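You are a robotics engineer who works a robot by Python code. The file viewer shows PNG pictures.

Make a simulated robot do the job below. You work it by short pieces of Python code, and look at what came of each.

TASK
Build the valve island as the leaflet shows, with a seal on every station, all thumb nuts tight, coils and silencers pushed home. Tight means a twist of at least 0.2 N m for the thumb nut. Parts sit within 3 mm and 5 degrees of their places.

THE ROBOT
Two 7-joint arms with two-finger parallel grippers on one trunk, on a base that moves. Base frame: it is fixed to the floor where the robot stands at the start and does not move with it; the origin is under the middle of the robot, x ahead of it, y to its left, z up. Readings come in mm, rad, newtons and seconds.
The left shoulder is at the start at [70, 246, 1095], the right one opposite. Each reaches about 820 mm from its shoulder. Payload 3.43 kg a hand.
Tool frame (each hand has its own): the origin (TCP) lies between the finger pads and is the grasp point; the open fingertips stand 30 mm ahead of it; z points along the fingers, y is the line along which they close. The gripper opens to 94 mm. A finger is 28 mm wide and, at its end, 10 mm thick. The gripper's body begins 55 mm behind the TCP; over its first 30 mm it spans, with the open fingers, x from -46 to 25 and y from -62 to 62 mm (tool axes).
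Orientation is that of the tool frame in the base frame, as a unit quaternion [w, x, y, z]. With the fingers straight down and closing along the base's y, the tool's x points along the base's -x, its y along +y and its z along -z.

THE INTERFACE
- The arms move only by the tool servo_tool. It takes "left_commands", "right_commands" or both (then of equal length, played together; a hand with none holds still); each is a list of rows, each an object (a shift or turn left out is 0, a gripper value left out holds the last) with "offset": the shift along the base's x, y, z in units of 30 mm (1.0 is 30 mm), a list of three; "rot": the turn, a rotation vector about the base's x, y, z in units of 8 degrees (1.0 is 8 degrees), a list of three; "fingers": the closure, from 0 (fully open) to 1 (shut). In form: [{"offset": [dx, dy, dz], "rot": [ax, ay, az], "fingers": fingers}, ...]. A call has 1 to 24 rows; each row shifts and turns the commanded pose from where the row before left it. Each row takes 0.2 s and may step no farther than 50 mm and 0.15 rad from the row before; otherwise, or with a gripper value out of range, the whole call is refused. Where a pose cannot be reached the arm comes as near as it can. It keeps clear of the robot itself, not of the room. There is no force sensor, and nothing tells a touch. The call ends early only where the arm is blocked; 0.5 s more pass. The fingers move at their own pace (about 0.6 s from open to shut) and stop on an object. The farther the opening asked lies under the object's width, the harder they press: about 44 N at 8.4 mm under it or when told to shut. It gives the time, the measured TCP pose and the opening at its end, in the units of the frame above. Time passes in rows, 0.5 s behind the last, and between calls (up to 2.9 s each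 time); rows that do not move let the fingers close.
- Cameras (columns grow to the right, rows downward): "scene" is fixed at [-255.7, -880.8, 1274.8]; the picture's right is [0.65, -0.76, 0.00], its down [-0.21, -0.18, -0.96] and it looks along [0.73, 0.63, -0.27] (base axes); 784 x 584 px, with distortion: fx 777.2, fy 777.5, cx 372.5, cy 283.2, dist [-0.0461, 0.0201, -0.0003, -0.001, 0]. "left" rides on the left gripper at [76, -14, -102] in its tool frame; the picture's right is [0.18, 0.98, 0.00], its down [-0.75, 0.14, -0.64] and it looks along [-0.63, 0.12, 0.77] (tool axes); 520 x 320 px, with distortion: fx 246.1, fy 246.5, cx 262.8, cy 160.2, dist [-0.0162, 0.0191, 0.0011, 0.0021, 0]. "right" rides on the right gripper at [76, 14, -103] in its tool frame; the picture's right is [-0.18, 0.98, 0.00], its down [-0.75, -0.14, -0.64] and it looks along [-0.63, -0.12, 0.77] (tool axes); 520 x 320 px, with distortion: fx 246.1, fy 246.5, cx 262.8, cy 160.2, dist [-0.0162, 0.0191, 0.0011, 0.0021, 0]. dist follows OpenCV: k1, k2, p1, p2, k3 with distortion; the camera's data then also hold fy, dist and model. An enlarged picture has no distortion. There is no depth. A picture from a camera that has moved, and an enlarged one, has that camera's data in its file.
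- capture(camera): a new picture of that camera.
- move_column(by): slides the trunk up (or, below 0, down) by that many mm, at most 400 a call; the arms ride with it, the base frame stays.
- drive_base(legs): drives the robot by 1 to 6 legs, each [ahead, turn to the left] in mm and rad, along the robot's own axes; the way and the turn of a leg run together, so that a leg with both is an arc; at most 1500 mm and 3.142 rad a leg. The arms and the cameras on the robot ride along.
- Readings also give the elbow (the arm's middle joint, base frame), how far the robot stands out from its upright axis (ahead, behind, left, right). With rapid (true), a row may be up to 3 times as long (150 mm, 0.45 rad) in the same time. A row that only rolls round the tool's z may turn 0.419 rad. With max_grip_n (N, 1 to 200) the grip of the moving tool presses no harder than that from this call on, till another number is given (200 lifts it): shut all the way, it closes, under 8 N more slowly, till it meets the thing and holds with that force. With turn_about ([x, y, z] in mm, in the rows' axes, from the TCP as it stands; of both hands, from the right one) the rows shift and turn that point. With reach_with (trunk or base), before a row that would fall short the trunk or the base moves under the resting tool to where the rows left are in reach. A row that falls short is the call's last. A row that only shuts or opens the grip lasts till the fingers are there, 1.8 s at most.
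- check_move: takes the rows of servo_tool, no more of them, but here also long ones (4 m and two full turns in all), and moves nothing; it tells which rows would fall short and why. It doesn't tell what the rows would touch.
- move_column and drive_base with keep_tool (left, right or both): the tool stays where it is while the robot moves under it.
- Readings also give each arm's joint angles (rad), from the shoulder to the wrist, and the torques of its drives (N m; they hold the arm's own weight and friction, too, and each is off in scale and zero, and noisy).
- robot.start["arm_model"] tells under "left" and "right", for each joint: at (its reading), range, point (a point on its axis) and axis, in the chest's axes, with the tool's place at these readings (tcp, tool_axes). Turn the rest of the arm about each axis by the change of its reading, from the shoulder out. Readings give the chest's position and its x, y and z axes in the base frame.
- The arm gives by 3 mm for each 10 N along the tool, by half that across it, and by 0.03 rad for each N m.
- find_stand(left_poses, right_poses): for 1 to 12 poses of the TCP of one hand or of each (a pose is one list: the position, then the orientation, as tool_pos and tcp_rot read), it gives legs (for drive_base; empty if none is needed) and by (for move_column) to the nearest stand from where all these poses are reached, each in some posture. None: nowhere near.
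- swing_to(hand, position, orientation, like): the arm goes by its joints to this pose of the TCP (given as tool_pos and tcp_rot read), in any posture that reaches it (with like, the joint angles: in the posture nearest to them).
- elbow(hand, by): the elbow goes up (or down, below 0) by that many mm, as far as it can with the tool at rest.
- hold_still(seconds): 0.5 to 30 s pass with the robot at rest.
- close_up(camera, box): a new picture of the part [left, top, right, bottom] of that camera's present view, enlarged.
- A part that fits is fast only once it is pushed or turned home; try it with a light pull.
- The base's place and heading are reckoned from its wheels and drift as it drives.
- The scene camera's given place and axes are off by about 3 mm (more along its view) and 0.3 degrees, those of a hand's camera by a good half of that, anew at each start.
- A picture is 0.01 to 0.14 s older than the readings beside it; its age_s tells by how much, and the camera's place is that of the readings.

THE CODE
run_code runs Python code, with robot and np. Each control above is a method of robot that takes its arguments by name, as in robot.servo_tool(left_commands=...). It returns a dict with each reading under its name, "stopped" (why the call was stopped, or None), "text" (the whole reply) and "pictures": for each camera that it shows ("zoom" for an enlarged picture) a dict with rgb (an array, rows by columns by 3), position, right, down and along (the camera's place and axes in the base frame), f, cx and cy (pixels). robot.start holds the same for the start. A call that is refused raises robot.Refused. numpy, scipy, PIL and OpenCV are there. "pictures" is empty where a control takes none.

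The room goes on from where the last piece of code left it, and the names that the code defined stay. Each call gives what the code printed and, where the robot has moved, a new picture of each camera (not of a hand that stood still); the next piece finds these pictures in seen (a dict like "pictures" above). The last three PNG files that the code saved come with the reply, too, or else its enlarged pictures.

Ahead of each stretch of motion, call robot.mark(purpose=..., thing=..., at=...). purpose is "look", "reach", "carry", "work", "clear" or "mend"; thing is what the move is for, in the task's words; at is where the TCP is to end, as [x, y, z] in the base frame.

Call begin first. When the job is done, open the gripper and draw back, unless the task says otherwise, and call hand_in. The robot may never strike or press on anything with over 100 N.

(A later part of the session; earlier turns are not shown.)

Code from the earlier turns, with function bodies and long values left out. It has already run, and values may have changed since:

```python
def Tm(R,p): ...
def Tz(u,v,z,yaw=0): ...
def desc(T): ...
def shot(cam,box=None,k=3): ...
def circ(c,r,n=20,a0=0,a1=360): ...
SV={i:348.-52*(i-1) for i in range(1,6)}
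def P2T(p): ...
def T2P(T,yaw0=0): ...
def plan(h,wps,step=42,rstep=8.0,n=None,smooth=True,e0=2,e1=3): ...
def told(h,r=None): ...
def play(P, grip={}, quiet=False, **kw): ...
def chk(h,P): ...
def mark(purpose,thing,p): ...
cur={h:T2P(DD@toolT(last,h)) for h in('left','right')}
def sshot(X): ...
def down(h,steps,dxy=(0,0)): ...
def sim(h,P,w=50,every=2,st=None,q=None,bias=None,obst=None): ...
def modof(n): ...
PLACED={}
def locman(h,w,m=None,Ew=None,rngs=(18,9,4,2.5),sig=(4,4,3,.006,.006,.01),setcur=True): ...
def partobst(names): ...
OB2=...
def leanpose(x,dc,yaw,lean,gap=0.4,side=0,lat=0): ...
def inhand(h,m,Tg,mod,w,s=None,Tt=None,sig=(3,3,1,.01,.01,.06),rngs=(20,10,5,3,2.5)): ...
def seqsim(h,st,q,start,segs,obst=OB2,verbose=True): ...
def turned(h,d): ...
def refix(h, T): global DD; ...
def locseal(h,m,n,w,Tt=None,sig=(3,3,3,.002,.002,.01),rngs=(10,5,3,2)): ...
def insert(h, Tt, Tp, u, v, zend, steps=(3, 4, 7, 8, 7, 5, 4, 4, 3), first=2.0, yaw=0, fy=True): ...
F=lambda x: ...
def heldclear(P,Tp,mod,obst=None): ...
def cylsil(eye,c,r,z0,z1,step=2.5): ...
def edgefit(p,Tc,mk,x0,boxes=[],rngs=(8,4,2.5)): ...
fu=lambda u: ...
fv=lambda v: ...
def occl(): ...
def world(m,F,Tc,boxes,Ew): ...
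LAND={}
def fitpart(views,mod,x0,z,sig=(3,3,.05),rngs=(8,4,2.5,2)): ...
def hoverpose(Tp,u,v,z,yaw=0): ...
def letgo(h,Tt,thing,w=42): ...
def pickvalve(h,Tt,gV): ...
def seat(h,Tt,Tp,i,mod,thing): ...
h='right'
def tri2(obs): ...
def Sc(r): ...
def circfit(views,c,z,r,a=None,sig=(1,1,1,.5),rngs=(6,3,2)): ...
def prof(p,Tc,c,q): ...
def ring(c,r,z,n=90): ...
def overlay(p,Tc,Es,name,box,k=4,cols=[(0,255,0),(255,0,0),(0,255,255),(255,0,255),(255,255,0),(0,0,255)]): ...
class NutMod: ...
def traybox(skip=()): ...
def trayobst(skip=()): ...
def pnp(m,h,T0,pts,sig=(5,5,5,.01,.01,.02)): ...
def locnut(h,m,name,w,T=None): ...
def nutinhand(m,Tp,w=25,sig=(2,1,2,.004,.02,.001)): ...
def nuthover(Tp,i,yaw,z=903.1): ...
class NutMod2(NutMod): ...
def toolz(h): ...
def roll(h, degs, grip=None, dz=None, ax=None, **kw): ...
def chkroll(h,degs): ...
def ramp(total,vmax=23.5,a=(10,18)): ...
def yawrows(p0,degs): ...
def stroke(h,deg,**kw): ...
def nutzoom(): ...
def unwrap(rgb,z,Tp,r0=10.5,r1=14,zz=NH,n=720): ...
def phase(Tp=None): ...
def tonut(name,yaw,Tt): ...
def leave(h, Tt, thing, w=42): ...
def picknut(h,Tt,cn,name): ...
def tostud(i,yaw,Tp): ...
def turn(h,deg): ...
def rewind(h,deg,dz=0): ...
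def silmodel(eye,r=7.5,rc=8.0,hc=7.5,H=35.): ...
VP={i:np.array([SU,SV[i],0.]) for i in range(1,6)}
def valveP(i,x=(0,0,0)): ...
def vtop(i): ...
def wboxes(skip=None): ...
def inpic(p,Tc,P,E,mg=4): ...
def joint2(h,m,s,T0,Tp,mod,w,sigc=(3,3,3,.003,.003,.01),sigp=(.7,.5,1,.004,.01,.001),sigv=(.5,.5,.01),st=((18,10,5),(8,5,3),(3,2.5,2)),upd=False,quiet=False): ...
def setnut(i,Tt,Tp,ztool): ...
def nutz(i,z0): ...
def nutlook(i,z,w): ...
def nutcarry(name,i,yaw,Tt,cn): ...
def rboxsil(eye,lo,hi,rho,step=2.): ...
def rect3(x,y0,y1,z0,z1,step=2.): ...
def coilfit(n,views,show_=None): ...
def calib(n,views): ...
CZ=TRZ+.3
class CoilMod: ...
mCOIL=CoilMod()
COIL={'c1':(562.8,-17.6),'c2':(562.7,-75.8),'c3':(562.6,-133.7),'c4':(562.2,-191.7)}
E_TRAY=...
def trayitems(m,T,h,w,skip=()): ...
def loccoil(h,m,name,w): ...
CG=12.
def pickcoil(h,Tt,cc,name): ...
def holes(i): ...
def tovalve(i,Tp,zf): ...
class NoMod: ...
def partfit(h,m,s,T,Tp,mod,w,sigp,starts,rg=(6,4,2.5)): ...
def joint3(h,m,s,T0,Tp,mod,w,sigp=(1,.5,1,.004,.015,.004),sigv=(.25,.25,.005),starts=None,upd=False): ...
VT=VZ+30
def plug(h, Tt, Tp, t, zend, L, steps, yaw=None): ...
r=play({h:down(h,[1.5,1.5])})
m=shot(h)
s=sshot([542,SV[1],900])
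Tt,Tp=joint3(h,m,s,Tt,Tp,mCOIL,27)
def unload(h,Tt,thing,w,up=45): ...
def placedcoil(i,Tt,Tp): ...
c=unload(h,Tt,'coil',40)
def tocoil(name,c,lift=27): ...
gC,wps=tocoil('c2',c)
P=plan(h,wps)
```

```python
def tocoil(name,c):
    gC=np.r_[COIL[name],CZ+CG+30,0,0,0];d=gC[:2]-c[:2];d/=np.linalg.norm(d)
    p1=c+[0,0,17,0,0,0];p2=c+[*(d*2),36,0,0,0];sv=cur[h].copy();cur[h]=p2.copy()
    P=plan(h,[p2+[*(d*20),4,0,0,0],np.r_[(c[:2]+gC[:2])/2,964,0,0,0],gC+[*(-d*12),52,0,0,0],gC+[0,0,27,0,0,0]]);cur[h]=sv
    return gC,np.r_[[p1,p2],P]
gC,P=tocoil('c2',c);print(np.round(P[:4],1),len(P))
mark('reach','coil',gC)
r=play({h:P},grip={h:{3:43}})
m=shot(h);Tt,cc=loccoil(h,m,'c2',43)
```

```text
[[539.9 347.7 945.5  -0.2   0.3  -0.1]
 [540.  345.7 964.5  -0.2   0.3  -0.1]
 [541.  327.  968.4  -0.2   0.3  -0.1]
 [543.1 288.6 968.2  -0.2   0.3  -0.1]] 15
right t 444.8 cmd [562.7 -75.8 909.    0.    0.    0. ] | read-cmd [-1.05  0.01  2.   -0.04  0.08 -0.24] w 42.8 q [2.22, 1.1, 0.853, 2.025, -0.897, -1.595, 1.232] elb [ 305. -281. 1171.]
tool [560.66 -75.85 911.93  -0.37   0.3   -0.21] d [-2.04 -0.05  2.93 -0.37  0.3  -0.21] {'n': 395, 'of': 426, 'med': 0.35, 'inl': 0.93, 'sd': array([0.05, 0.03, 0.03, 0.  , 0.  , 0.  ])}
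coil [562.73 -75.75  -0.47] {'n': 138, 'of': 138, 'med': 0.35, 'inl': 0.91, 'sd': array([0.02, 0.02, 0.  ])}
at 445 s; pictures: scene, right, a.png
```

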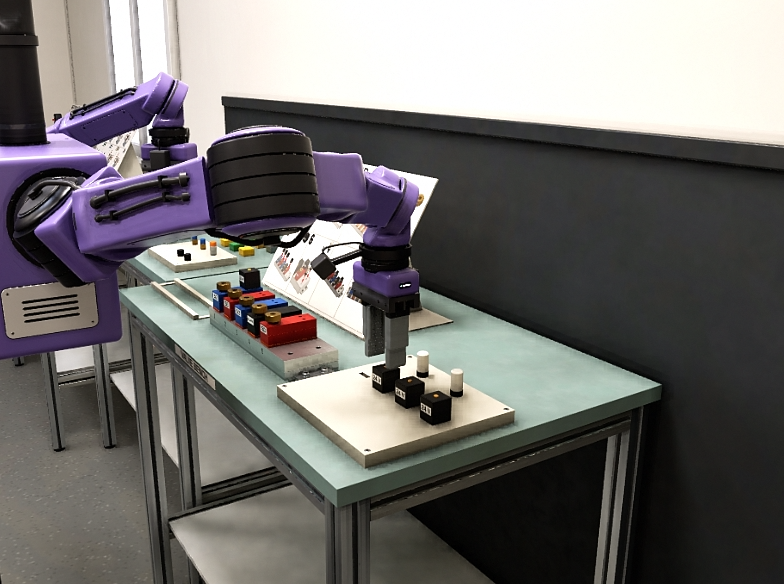

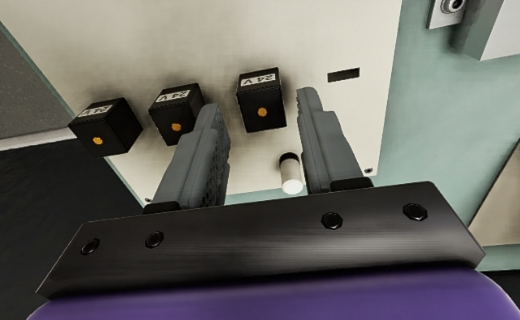

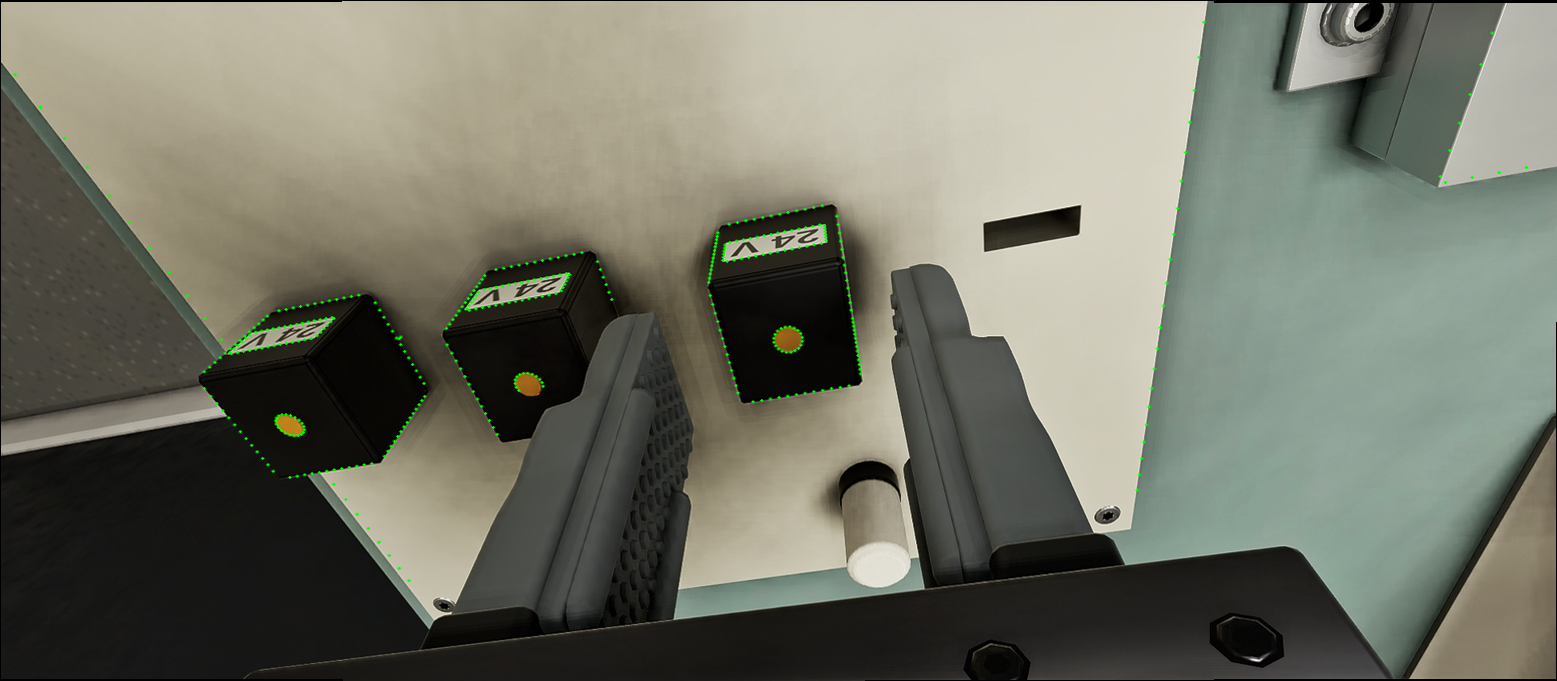

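```python
E_TRAY=E_TRAY[~((np.abs(E_TRAY[:,1]+223.4)<.01))&(E_TRAY[:,1]>-212)]
def coilcarry(name,i,Tt,cc):
    g=pickcoil(h,Tt,cc,name)
    Tp=Tm(np.diag([-1.,1,-1]),[-.5,-.45,CG+29.7])
    t=holes(i);hp=hoverpose(Tp,t[0],t[1],VT+20,t[3]);hp[4:]=g[4:]*.5;d=hp[:2]-g[:2];d/=np.linalg.norm(d)
    p1=g+[0,0,8,0,0,0];p2=g+[0,0,26,0,0,0];cur[h]=p2.copy()
    P=plan(h,[p2+[*(d*8),38,0,0,0],np.r_[(g[:2]+hp[:2])/2,hp[2]+16,(g[3:]+hp[3:])/2],hp+[*(-d*10),12,0,0,0],hp],e0=1);cur[h]=g.copy();P=np.r_[[p1,p2],P]
    print(np.round(P[:,:3]).tolist());sim(h,P,28,every=4,obst=trayobst());chk(h,P)
    mark('carry','coil',hp-[0,0,20,0,0,0])
    r=play({h:P});print(r[h+'_joint torques'])
    m=shot(h);s=sshot([542,SV[i],905])
    return joint3(h,m,s,P2T(told(h)+[.7,0,.9,0,0,0]),Tp,mCOIL,27)
Tt,Tp=coilcarry('c2',2,Tt,cc)
```

```text
right t 446.4 cmd [562.61 -75.53 882.    -0.37   0.3   -0.21] | read-cmd [ 2.72  0.67 -1.6   0.33 -0.22 -0.03] w 27.0 q [2.122, 1.091, 0.866, 2.009, -0.984, -1.522, 1.213] elb [ 311. -278. 1162.]
[[563.0, -76.0, 890.0], [563.0, -76.0, 908.0], [562.0, -66.0, 947.0], [560.0, -26.0, 957.0], [557.0, 14.0, 961.0], [555.0, 55.0, 964.0], [553.0, 96.0, 965.0], [550.0, 138.0, 965.0], [548.0, 179.0, 965.0], [546.0, 220.0, 964.0], [543.0, 261.0, 963.0], [542.0, 288.0, 960.0], [541.0, 296.0, 949.0]]
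0 [563. -76. 890.  -0.   0.  -0.] [ 2.14  1.1   0.87  2.02 -0.97 -1.55  1.23] 0.0 elb [ 308. -280. 1163.] [(19.8, 'fingers', 'tray'), (20.2, 'fingers', 'c3')]
4 [557.  14. 961.  -0.   0.  -0.] [ 2.22  0.88  1.    2.03 -0.74 -1.63  1.45] 0.0 elb [ 345. -240. 1209.] []
8 [548. 179. 965.  -0.   0.  -0.] [ 2.12  0.39  1.18  1.86 -0.67 -1.54  1.71] 0.0 elb [ 421. -123. 1232.] []
12 [541. 296. 949.  -0.   0.  -0.] [ 2.03  0.02  1.24  1.57 -0.64 -1.53  1.81] 0.0 elb [ 446.  -17. 1218.] [(13.4, 'fingers', 'coil1'), (27.5, 'fingers', 'studs'), (31.0, 'fingers', 'valves')]
right 13 every row is in reach
right t 449.5 cmd [541.36 295.66 949.05  -0.27   0.15  -0.1 ] | read-cmd [ 2.18  3.81 -2.15  0.23 -0.12  0.33] w 26.9 q [2.105, -0.016, 1.171, 1.552, -0.572, -1.466, 1.737] elb [ 436.   -5. 1232.]
[15.4, 4.2, 8.06, -5.07, -0.06, 0.27, -0.03]
starts [(0.84, 1.2, -0.5, 41.3), (0.84, 1.2, -0.5, 41.3), (0.84, 1.2, -0.5, 41.3), (0.84, 1.2, -0.5, 41.3)]
tool [545.05 297.42 947.48  -0.16  -0.04   0.4 ] vs told [ 1.51 -2.05  0.58 -0.12 -0.08  0.18]
in hand [   1.24   -0.49   41.32  179.64   -0.25 -179.9 ] {'n': 860, 'of': 871, 'med': 0.23, 'inl': 0.93, 'sd': array([0.03, 0.03, 0.04])}
valves [[491.55, 347.4, 0.05], [491.73, 295.67, -0.37], [491.52, 243.55, -0.45], [491.59, 191.97, -0.07], [491.27, 139.99, -0.97]]
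PART [543.78 296.65 906.16  -0.76   0.29  -0.27]
at 450 s; pictures: scene, right, a.png, b.png
```

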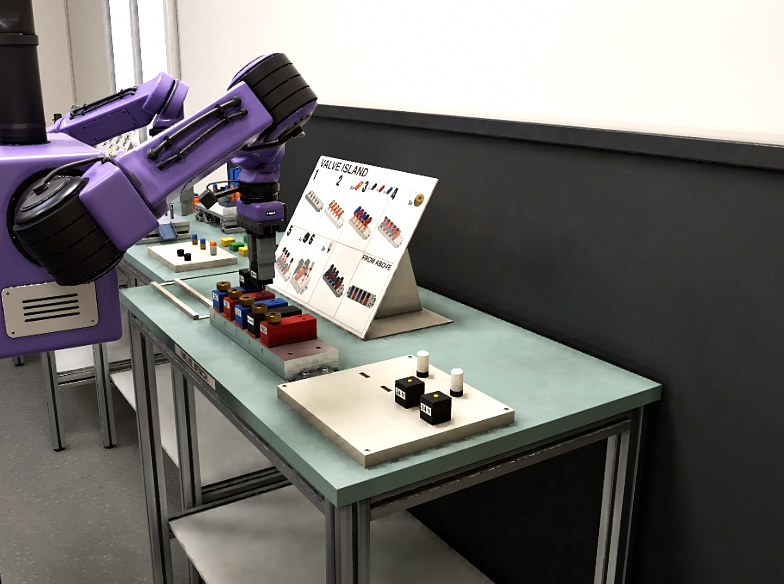

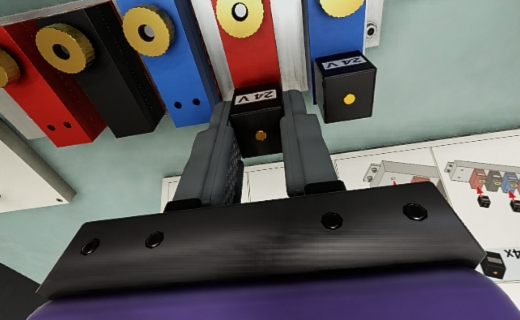

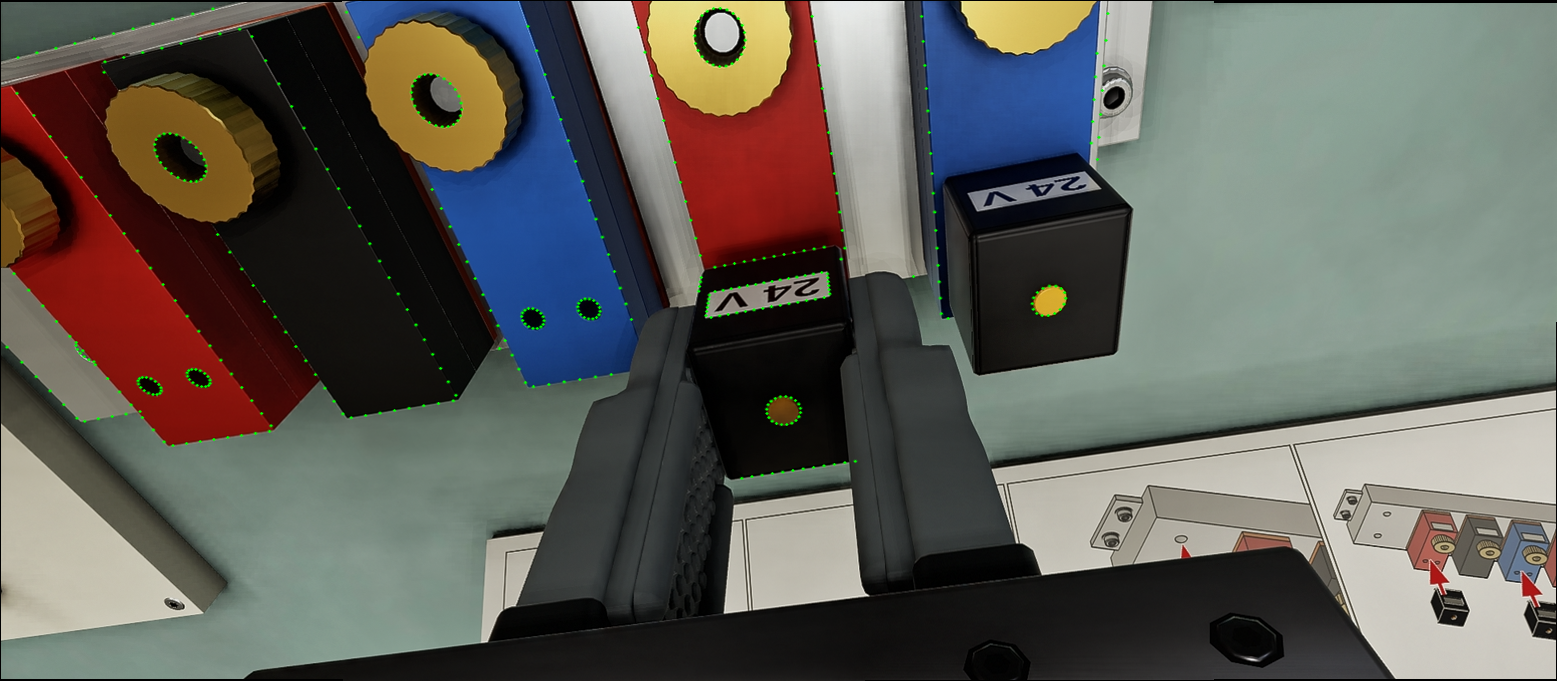

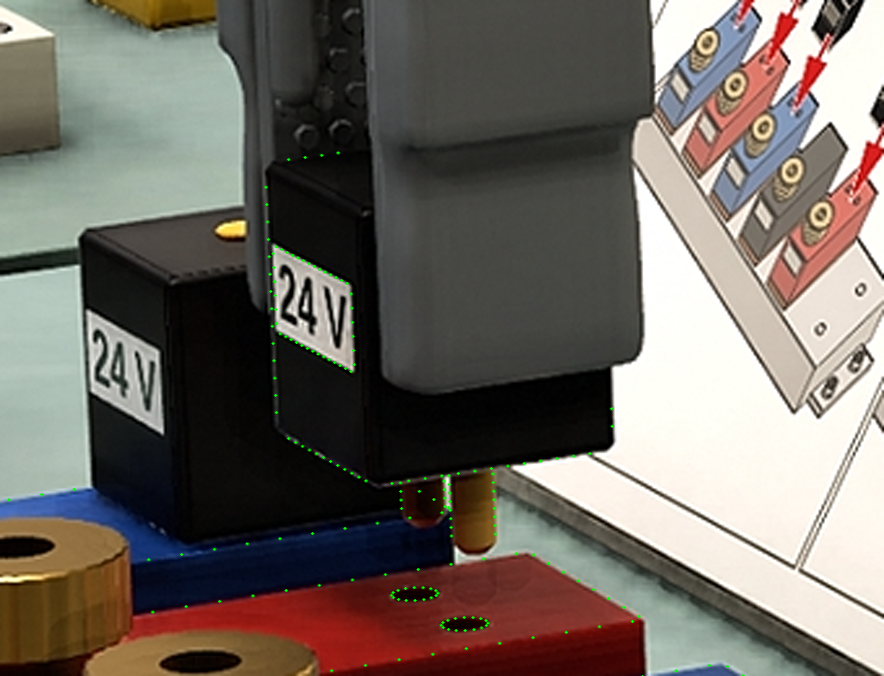

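```python
VP[2]=np.array([491.8,295.55,-.32]);VP[3]=np.array([491.56,243.62,-.53]);VP[5]=np.array([491.3,139.9,-.88])
def coilin(i,Tt,Tp):
    t=holes(i);off=T2P(Tt,0)-told(h);off[3:]=0
    r=plug(h,Tt,Tp,t,893,11,(3,3,2.5,2),t[3])
    m=shot(h);s=sshot([542,SV[i],900])
    Tt,Tp=joint3(h,m,s,P2T(told(h)+off),Tp,mCOIL,27);P=Tt@Tp
    if not(P[2,3]<896.8 and np.hypot(*(P[:2,3]-t[:2]))<.9) or r['stopped']: print('NOT IN');return Tt,Tp
    dz=cur[h][2]-(887.6+Tp[2,3]-14);mark('work','coil',np.r_[cur[h][:2],887.6+Tp[2,3],0,0,0])
    st=np.array([2.5,3,3,3,3,2.5,1.5]);r=play({h:down(h,st*dz/st.sum())});print(r[h+'_joint torques'])
    m=shot(h);s=sshot([542,SV[i],900]);T0=Tt.copy();T0[2,3]=887.6+Tp[2,3]
    return joint3(h,m,s,T0,Tp,mCOIL,27)
Tt,Tp=coilin(2,Tt,Tp)
```

```text
right t 450.8 cmd [543.12 296.19 934.32  -0.16  -0.04   0.4 ] | read-cmd [-1.29 -0.7   0.28  0.12  0.19 -0.19] w 26.9 q [2.093, -0.012, 1.154, 1.569, -0.597, -1.431, 1.731] elb [ 438.   -5. 1231.]
[13.69, 4.21, 6.0, -4.91, -0.3, -0.05, -0.02]
starts [(0.84, 1.4, -0.5, 41.4), (0.8, 1.3, -0.5, 41.4), (0.8, 1.3, -0.5, 41.4), (0.8, 1.3, -0.5, 41.3)]
tool [542.81 295.64 936.35  -0.17  -0.11   0.23] vs told [ 0.97  0.15  1.75 -0.13 -0.26  0.02]
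in hand [   1.35   -0.47   41.33  179.59   -0.48 -179.93] {'n': 821, 'of': 847, 'med': 0.25, 'inl': 0.91, 'sd': array([0.02, 0.02, 0.04])}
valves [[491.59, 347.36, 0.08], [491.47, 295.62, -0.34], [491.52, 243.57, -0.46], [491.59, 191.96, -0.05], [491.27, 139.97, -0.95]]
PART [541.37 295.   895.03  -0.64   0.59  -0.24]
right t 452.5 cmd [543.12 296.19 914.93  -0.16  -0.04   0.4 ] | read-cmd [-2.1  -0.43 13.57  0.01  0.37 -0.57] w 26.9 q [2.086, -0.017, 1.138, 1.573, -0.618, -1.4, 1.724] elb [ 441.   -1. 1228.]
[5.05, -1.47, -0.76, 0.09, -0.13, 0.16, -0.05]
starts [(0.86, 1.3, -0.5, 41.2), (0.86, 1.3, -0.4, 41.2), (0.85, 1.3, -0.4, 41.2), (0.81, 1.3, -0.4, 41.2)]
tool [542.51 295.35 928.67  -0.28   0.23  -0.04] vs told [ 1.49 -0.41  0.17 -0.12 -0.09  0.12]
in hand [   1.26   -0.46   41.12  179.66   -0.05 -179.91] {'n': 770, 'of': 785, 'med': 0.25, 'inl': 0.94, 'sd': array([0.02, 0.02, 0.04])}
valves [[491.61, 347.77, -0.35], [491.5, 295.6, -0.37], [491.48, 243.55, -0.4], [491.59, 191.96, -0.05], [491.25, 139.93, -0.93]]
PART [541.42 294.93 887.54  -0.3   -0.18  -0.37]
at 452 s; pictures: scene, right, a.png, b.png
```

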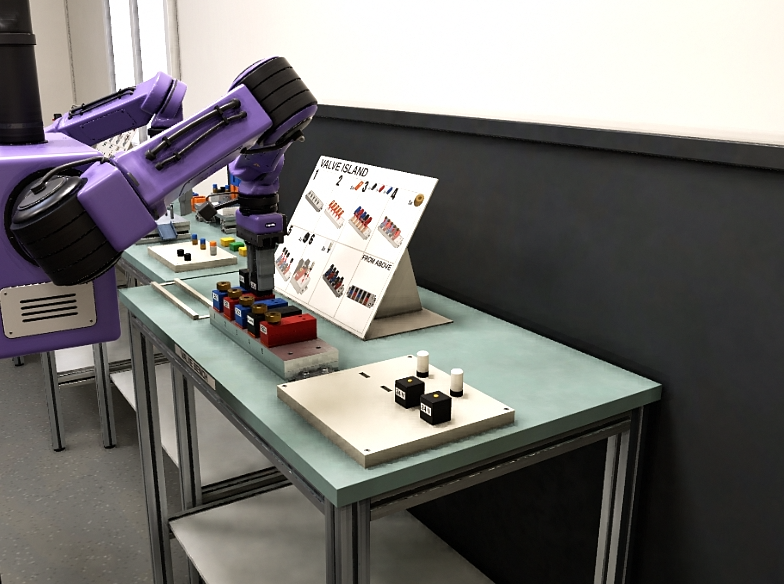

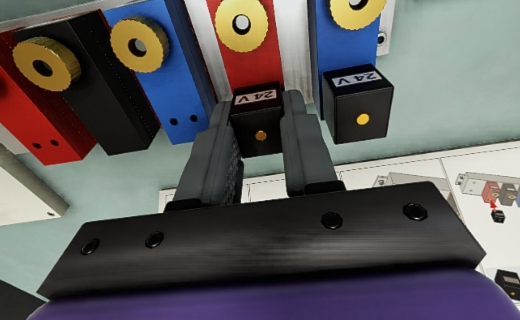

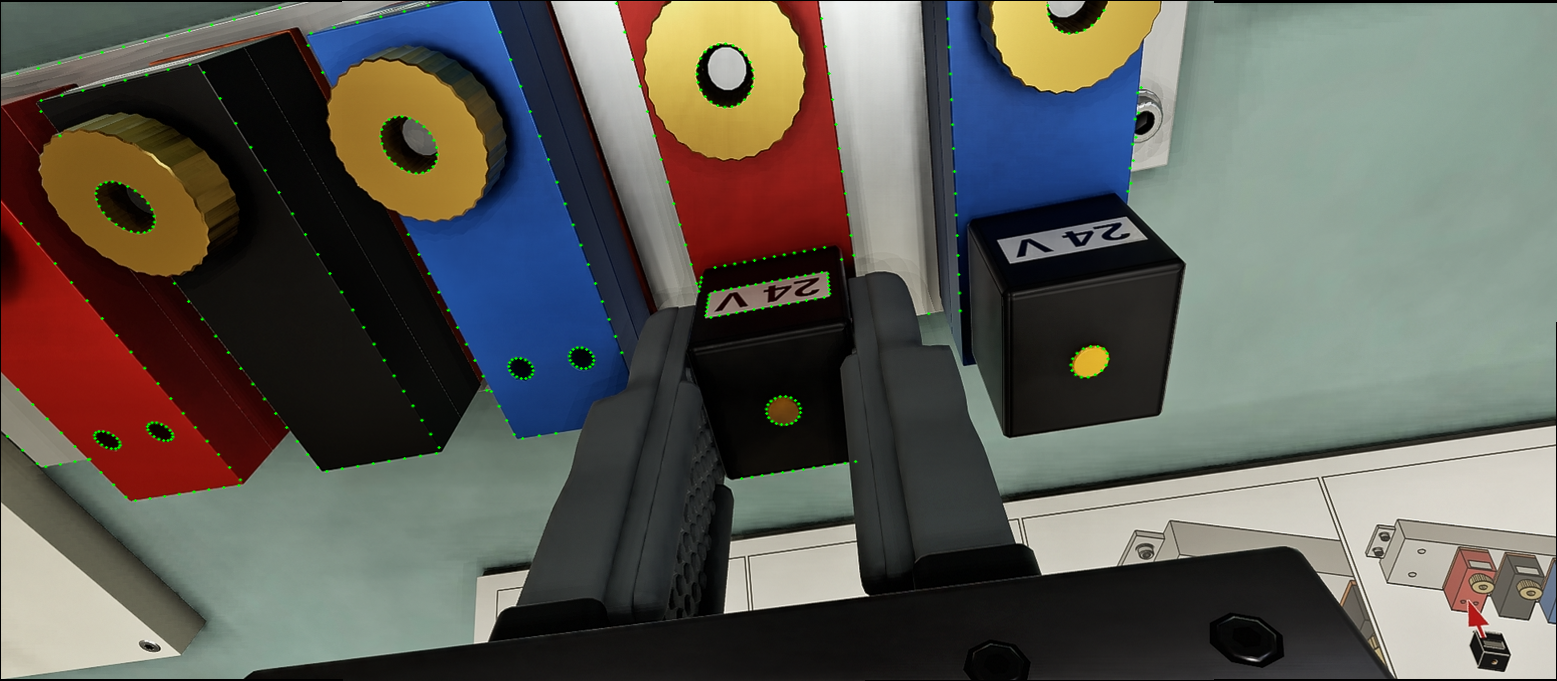

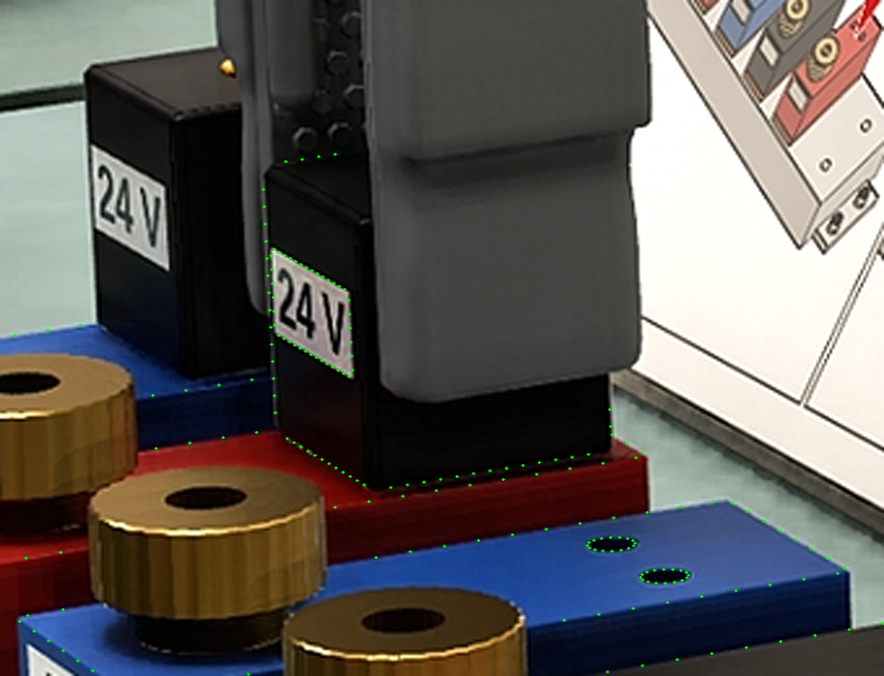

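```python
placedcoil(2,Tt,Tp)
c=unload(h,Tt,'coil',38)
gC,P=tocoil('c3',c);sim(h,np.r_[P,[gC]],40,every=2,obst=trayobst(['c3']));chk(h,P)
mark('reach','coil',gC)
r=play({h:P},grip={h:{3:43}})
m=shot(h);Tt,cc=loccoil(h,m,'c3',43)
```

```text
right t 453.6 cmd [543.12 296.19 927.97  -0.16  -0.04   0.4 ] | read-cmd [-0.91 -2.26 -0.67  0.46 -0.04 -0.16] w 38.1 q [2.079, -0.012, 1.15, 1.574, -0.616, -1.424, 1.73] elb [ 440.   -8. 1225.]
0 [543. 295. 945.  -0.   0.  -0.] [ 2.11 -0.    1.17  1.57 -0.58 -1.45  1.75] 0.0 elb [ 439.   -9. 1232.] [(5.5, 'fingers', 'coil2'), (7.8, 'fingers', 'coil1'), (26.3, 'fingers', 'studs'), (26.9, 'fingers', 'valves')]
2 [543. 274. 968.  -0.   0.  -0.] [ 2.15  0.07  1.18  1.62 -0.55 -1.49  1.74] 0.0 elb [ 432.  -31. 1245.] [(17.3, 'fingers', 'coil2'), (33.6, 'fingers', 'coil1')]
4 [547. 197. 967.  -0.   0.  -0.] [ 2.2   0.31  1.12  1.82 -0.6  -1.47  1.66] 0.0 elb [ 417.  -99. 1252.] []
6 [551. 119. 965.  -0.   0.  -0.] [ 2.25  0.53  1.03  1.95 -0.64 -1.48  1.56] 0.0 elb [ 391. -161. 1248.] []
8 [554.  41. 962.   0.   0.   0.] [ 2.31  0.75  0.92  2.03 -0.68 -1.52  1.44] 0.0 elb [ 355. -216. 1235.] []
10 [558. -36. 955.   0.   0.   0.] [ 2.37  0.96  0.81  2.04 -0.74 -1.6   1.3 ] 0.0 elb [ 315. -258. 1212.] []
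12 [ 562. -112.  939.    0.    0.    0.] [ 2.41  1.15  0.72  2.   -0.81 -1.67  1.15] 0.0 elb [ 280. -287. 1181.] []
14 [ 563. -134.  909.    0.    0.    0.] [ 2.36  1.19  0.69  1.98 -0.89 -1.61  1.08] 0.0 elb [ 275. -294. 1167.] [(15.4, 'fingers', 'c4'), (39.0, 'fingers', 'tray')]
15 [ 563. -134.  882.    0.    0.    0.] [ 2.3   1.19  0.67  1.97 -0.96 -1.53  1.05] 0.0 elb [ 281. -293. 1161.] [(12.0, 'fingers', 'tray'), (12.9, 'fingers', 'c4')]
right 15 every row is in reach
right t 457.1 cmd [ 562.6 -133.7  909.     0.     0.     0. ] | read-cmd [-1.84 -1.47 -1.4   0.3  -0.21  0.15] w 43.0 q [2.251, 1.236, 0.819, 1.972, -0.904, -1.682, 1.103] elb [ 273. -300. 1151.]
tool [ 559.72 -135.24  909.08   -0.1    -0.11    0.13] d [-2.88 -1.54  0.08 -0.1  -0.11  0.13] {'n': 251, 'of': 251, 'med': 0.3, 'inl': 0.96, 'sd': array([0.05, 0.04, 0.04, 0.  , 0.  , 0.  ])}
coil [ 562.57 -133.7    -0.18] {'n': 138, 'of': 138, 'med': 0.3, 'inl': 0.92, 'sd': array([0.02, 0.02, 0.  ])}
at 457 s; pictures: scene, right, a.png
```

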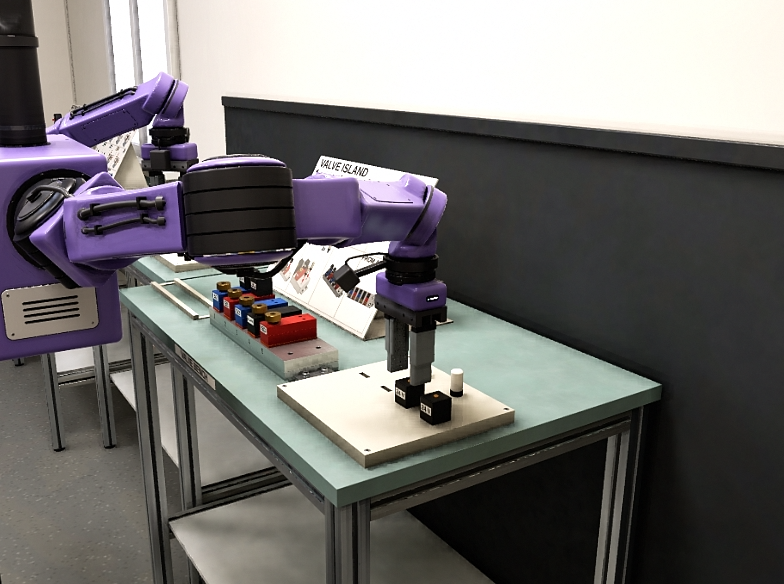

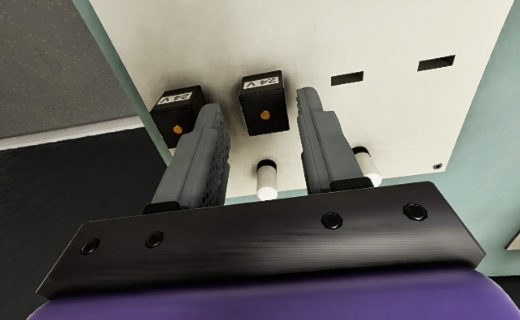

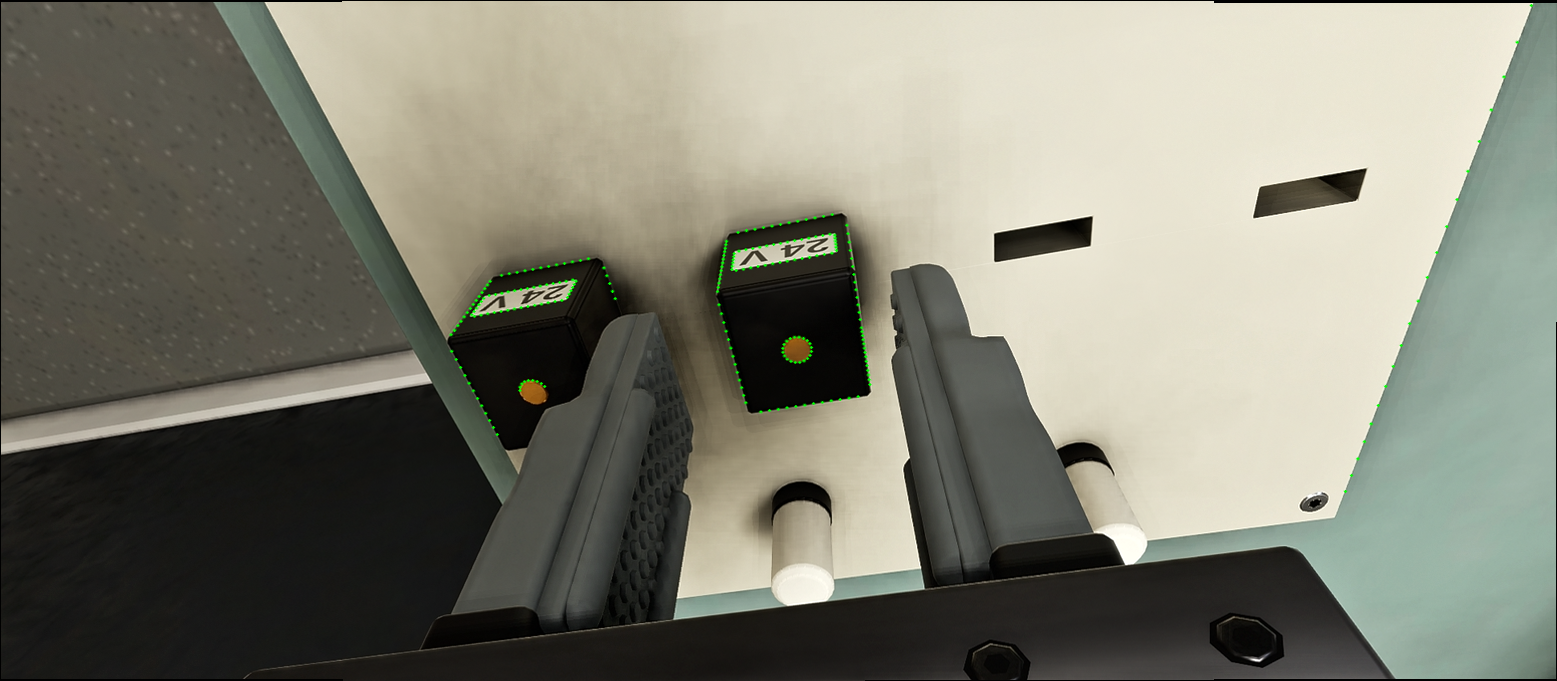

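```python
mK3=m;TtK3=Tt.copy()
Tt,Tp=coilcarry('c3',3,Tt,cc)
```

```text
right t 458.8 cmd [ 562.61 -133.35  882.     -0.1    -0.11    0.13] | read-cmd [ 2.63  1.65 -0.7   0.4  -0.1   0.01] w 27.1 q [2.194, 1.21, 0.799, 1.958, -0.97, -1.59, 1.075] elb [ 282. -296. 1148.]
[[563.0, -133.0, 890.0], [563.0, -133.0, 908.0], [562.0, -123.0, 947.0], [560.0, -83.0, 957.0], [557.0, -42.0, 961.0], [555.0, -0.0, 964.0], [553.0, 42.0, 965.0], [550.0, 83.0, 965.0], [548.0, 125.0, 965.0], [545.0, 166.0, 964.0], [543.0, 208.0, 963.0], [542.0, 236.0, 960.0], [541.0, 244.0, 949.0]]
0 [ 563. -133.  890.   -0.   -0.    0.] [ 2.21  1.22  0.8   1.97 -0.95 -1.62  1.09] 0.0 elb [ 277. -295. 1149.] [(19.9, 'fingers', 'tray'), (20.3, 'fingers', 'c4')]
4 [557. -42. 961.  -0.  -0.   0.] [ 2.29  1.02  0.92  2.03 -0.73 -1.7   1.35] 0.0 elb [ 312. -266. 1195.] []
8 [548. 125. 965.  -0.  -0.   0.] [ 2.17  0.55  1.12  1.95 -0.67 -1.55  1.64] 0.0 elb [ 397. -165. 1231.] []
12 [541. 244. 949.  -1.  -0.   0.] [ 2.08  0.19  1.21  1.72 -0.65 -1.51  1.78] 0.0 elb [ 438.  -64. 1225.] [(13.3, 'fingers', 'coil2'), (27.1, 'fingers', 'studs'), (31.0, 'fingers', 'valves')]
right 13 every row is in reach
right t 462.0 cmd [541.06 243.61 949.05  -0.53  -0.05   0.07] | read-cmd [ 2.03  1.21 -0.15  0.37 -0.16  0.08] w 27.1 q [2.136, 0.157, 1.148, 1.712, -0.606, -1.452, 1.712] elb [ 433.  -53. 1238.]
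[15.17, 2.79, 8.29, -5.15, -0.04, 0.17, -0.02]
starts [(0.84, 1.0, -0.4, 42.5), (0.84, 1.0, -0.4, 42.5), (0.84, 1.0, -0.4, 42.5), (0.84, 1.0, -0.4, 42.5)]
tool [544.06 244.45 950.61  -0.25  -0.24   0.26] vs told [ 0.97 -0.37  1.71 -0.1  -0.03  0.11]
in hand [   1.05   -0.4    42.52  179.85    0.07 -179.67] {'n': 803, 'of': 815, 'med': 0.28, 'inl': 0.91, 'sd': array([0.03, 0.02, 0.03])}
valves [[491.52, 347.48, -0.03], [491.41, 295.3, -0.14], [491.32, 243.75, -0.89], [491.5, 191.95, 0.2], [491.19, 139.9, -1.01]]
PART [542.83 243.86 908.1   -0.41   0.17  -0.58]
at 462 s; pictures: scene, right, a.png, b.png
```

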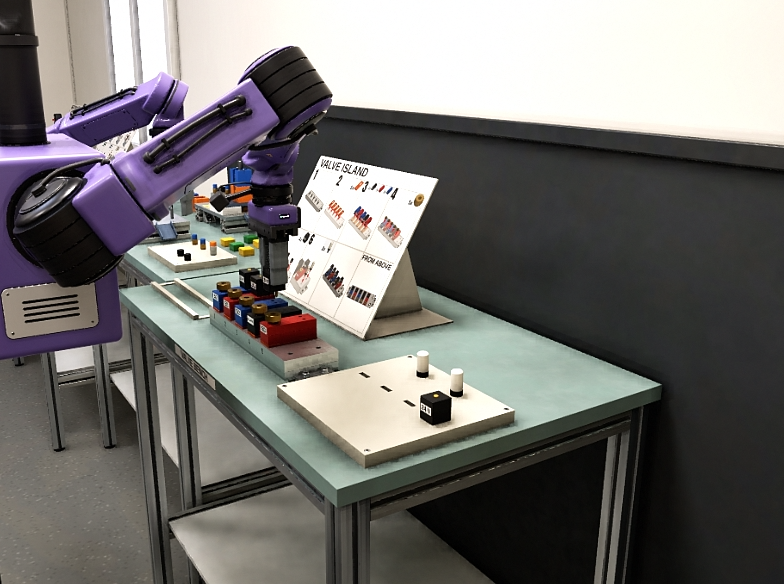

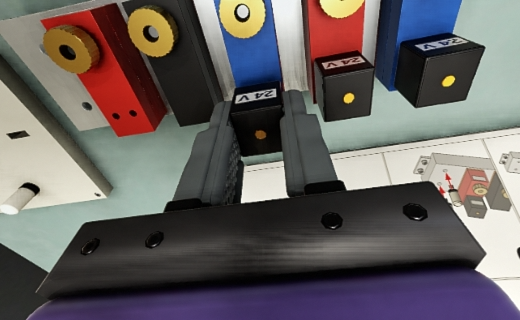

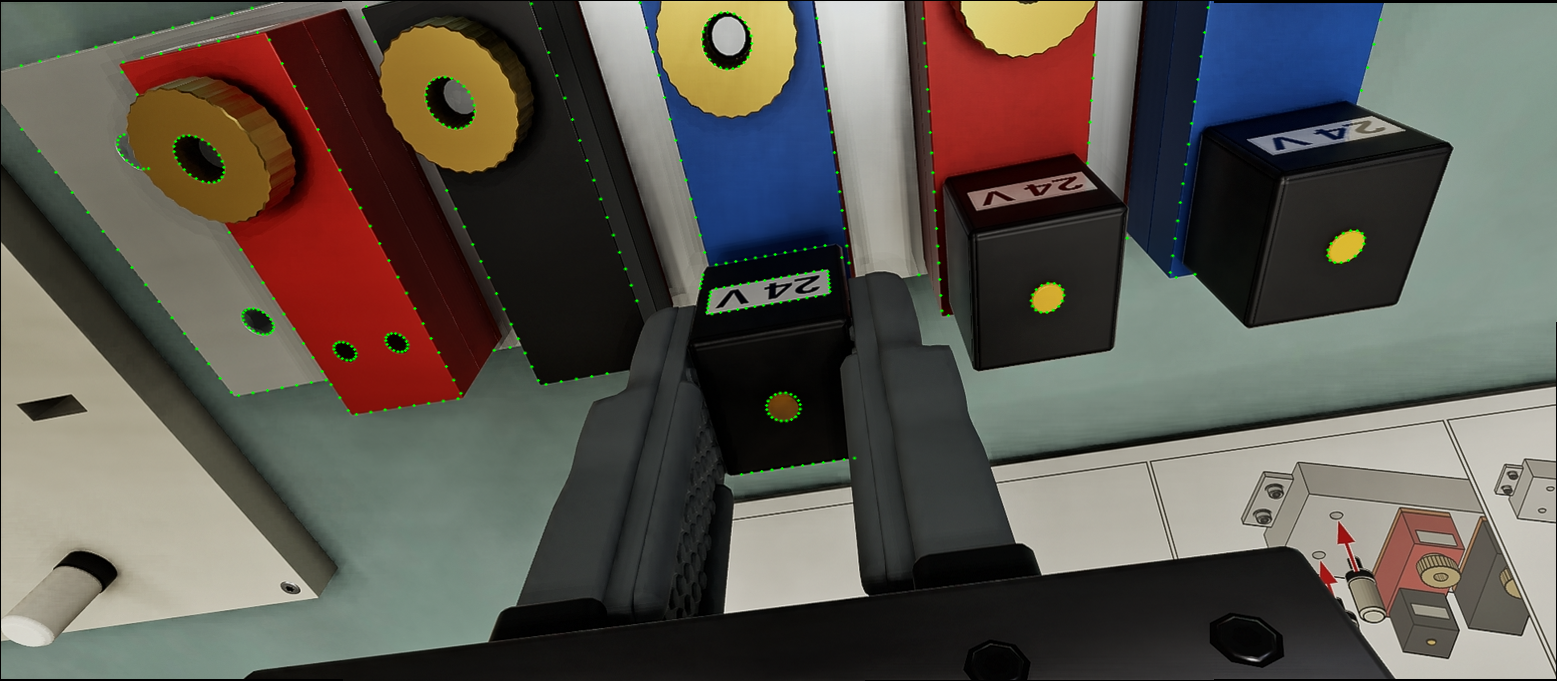

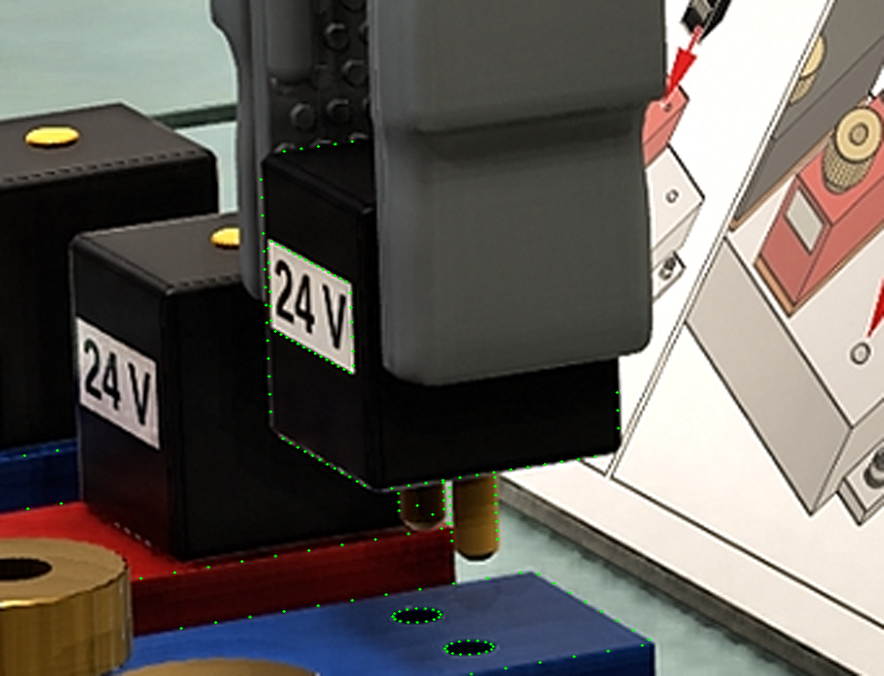

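```python
VP[3]=np.array([491.4,243.7,-.75])
Tt,Tp=coilin(3,Tt,Tp)
```

```text
right t 463.5 cmd [542.66 243.71 935.51  -0.25  -0.24   0.26] | read-cmd [-1.05  0.13  0.19  0.1   0.16 -0.02] w 27.1 q [2.122, 0.148, 1.126, 1.724, -0.641, -1.414, 1.71] elb [ 437.  -53. 1238.]
[13.74, 2.65, 6.98, -3.73, 0.03, 0.54, 0.03]
starts [(0.82, 1.1, -0.3, 42.5), (0.8, 1.1, -0.3, 42.5), (0.79, 1.1, -0.3, 42.5), (0.79, 1.1, -0.3, 42.5)]
tool [542.3  243.79 935.95  -0.29  -0.16   0.34] vs told [ 0.69 -0.05  0.25 -0.13 -0.08  0.09]
in hand [   1.19   -0.31   42.53  179.94   -0.2  -179.77] {'n': 745, 'of': 777, 'med': 0.24, 'inl': 0.9, 'sd': array([0.02, 0.02, 0.02])}
valves [[491.48, 347.47, -0.01], [491.45, 295.32, -0.17], [491.08, 243.71, -0.64], [491.6, 191.91, 0.26], [491.23, 139.92, -1.04]]
PART [540.99 243.24 893.43  -0.4    0.36  -0.52]
right t 465.1 cmd [542.66 243.71 916.13  -0.25  -0.24   0.26] | read-cmd [-0.77 -0.09 13.47  0.1   0.48 -0.18] w 27.1 q [2.114, 0.141, 1.112, 1.721, -0.656, -1.391, 1.702] elb [ 433.  -52. 1233.]
[3.05, -2.81, -1.4, 0.59, 0.08, 0.78, 0.01]
starts [(0.88, 1.0, -0.3, 42.4), (0.88, 1.0, -0.4, 42.4), (0.88, 1.0, -0.4, 42.4), (0.87, 1.0, -0.3, 42.4)]
tool [542.08 243.77 929.9   -0.29   0.13   0.21] vs told [ 0.19  0.15  0.3  -0.14 -0.11  0.13]
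in hand [   1.03   -0.37   42.44  179.88    0.22 -179.69] {'n': 712, 'of': 734, 'med': 0.25, 'inl': 0.91, 'sd': array([0.02, 0.02, 0.02])}
valves [[491.49, 347.49, -0.05], [491.45, 295.4, -0.23], [491.14, 243.73, -0.52], [491.6, 191.9, 0.26], [491.24, 139.93, -1.05]]
PART [541.14 243.24 887.46  -0.33  -0.36  -0.6 ]
at 465 s; pictures: scene, right, left, a.png, b.png
```

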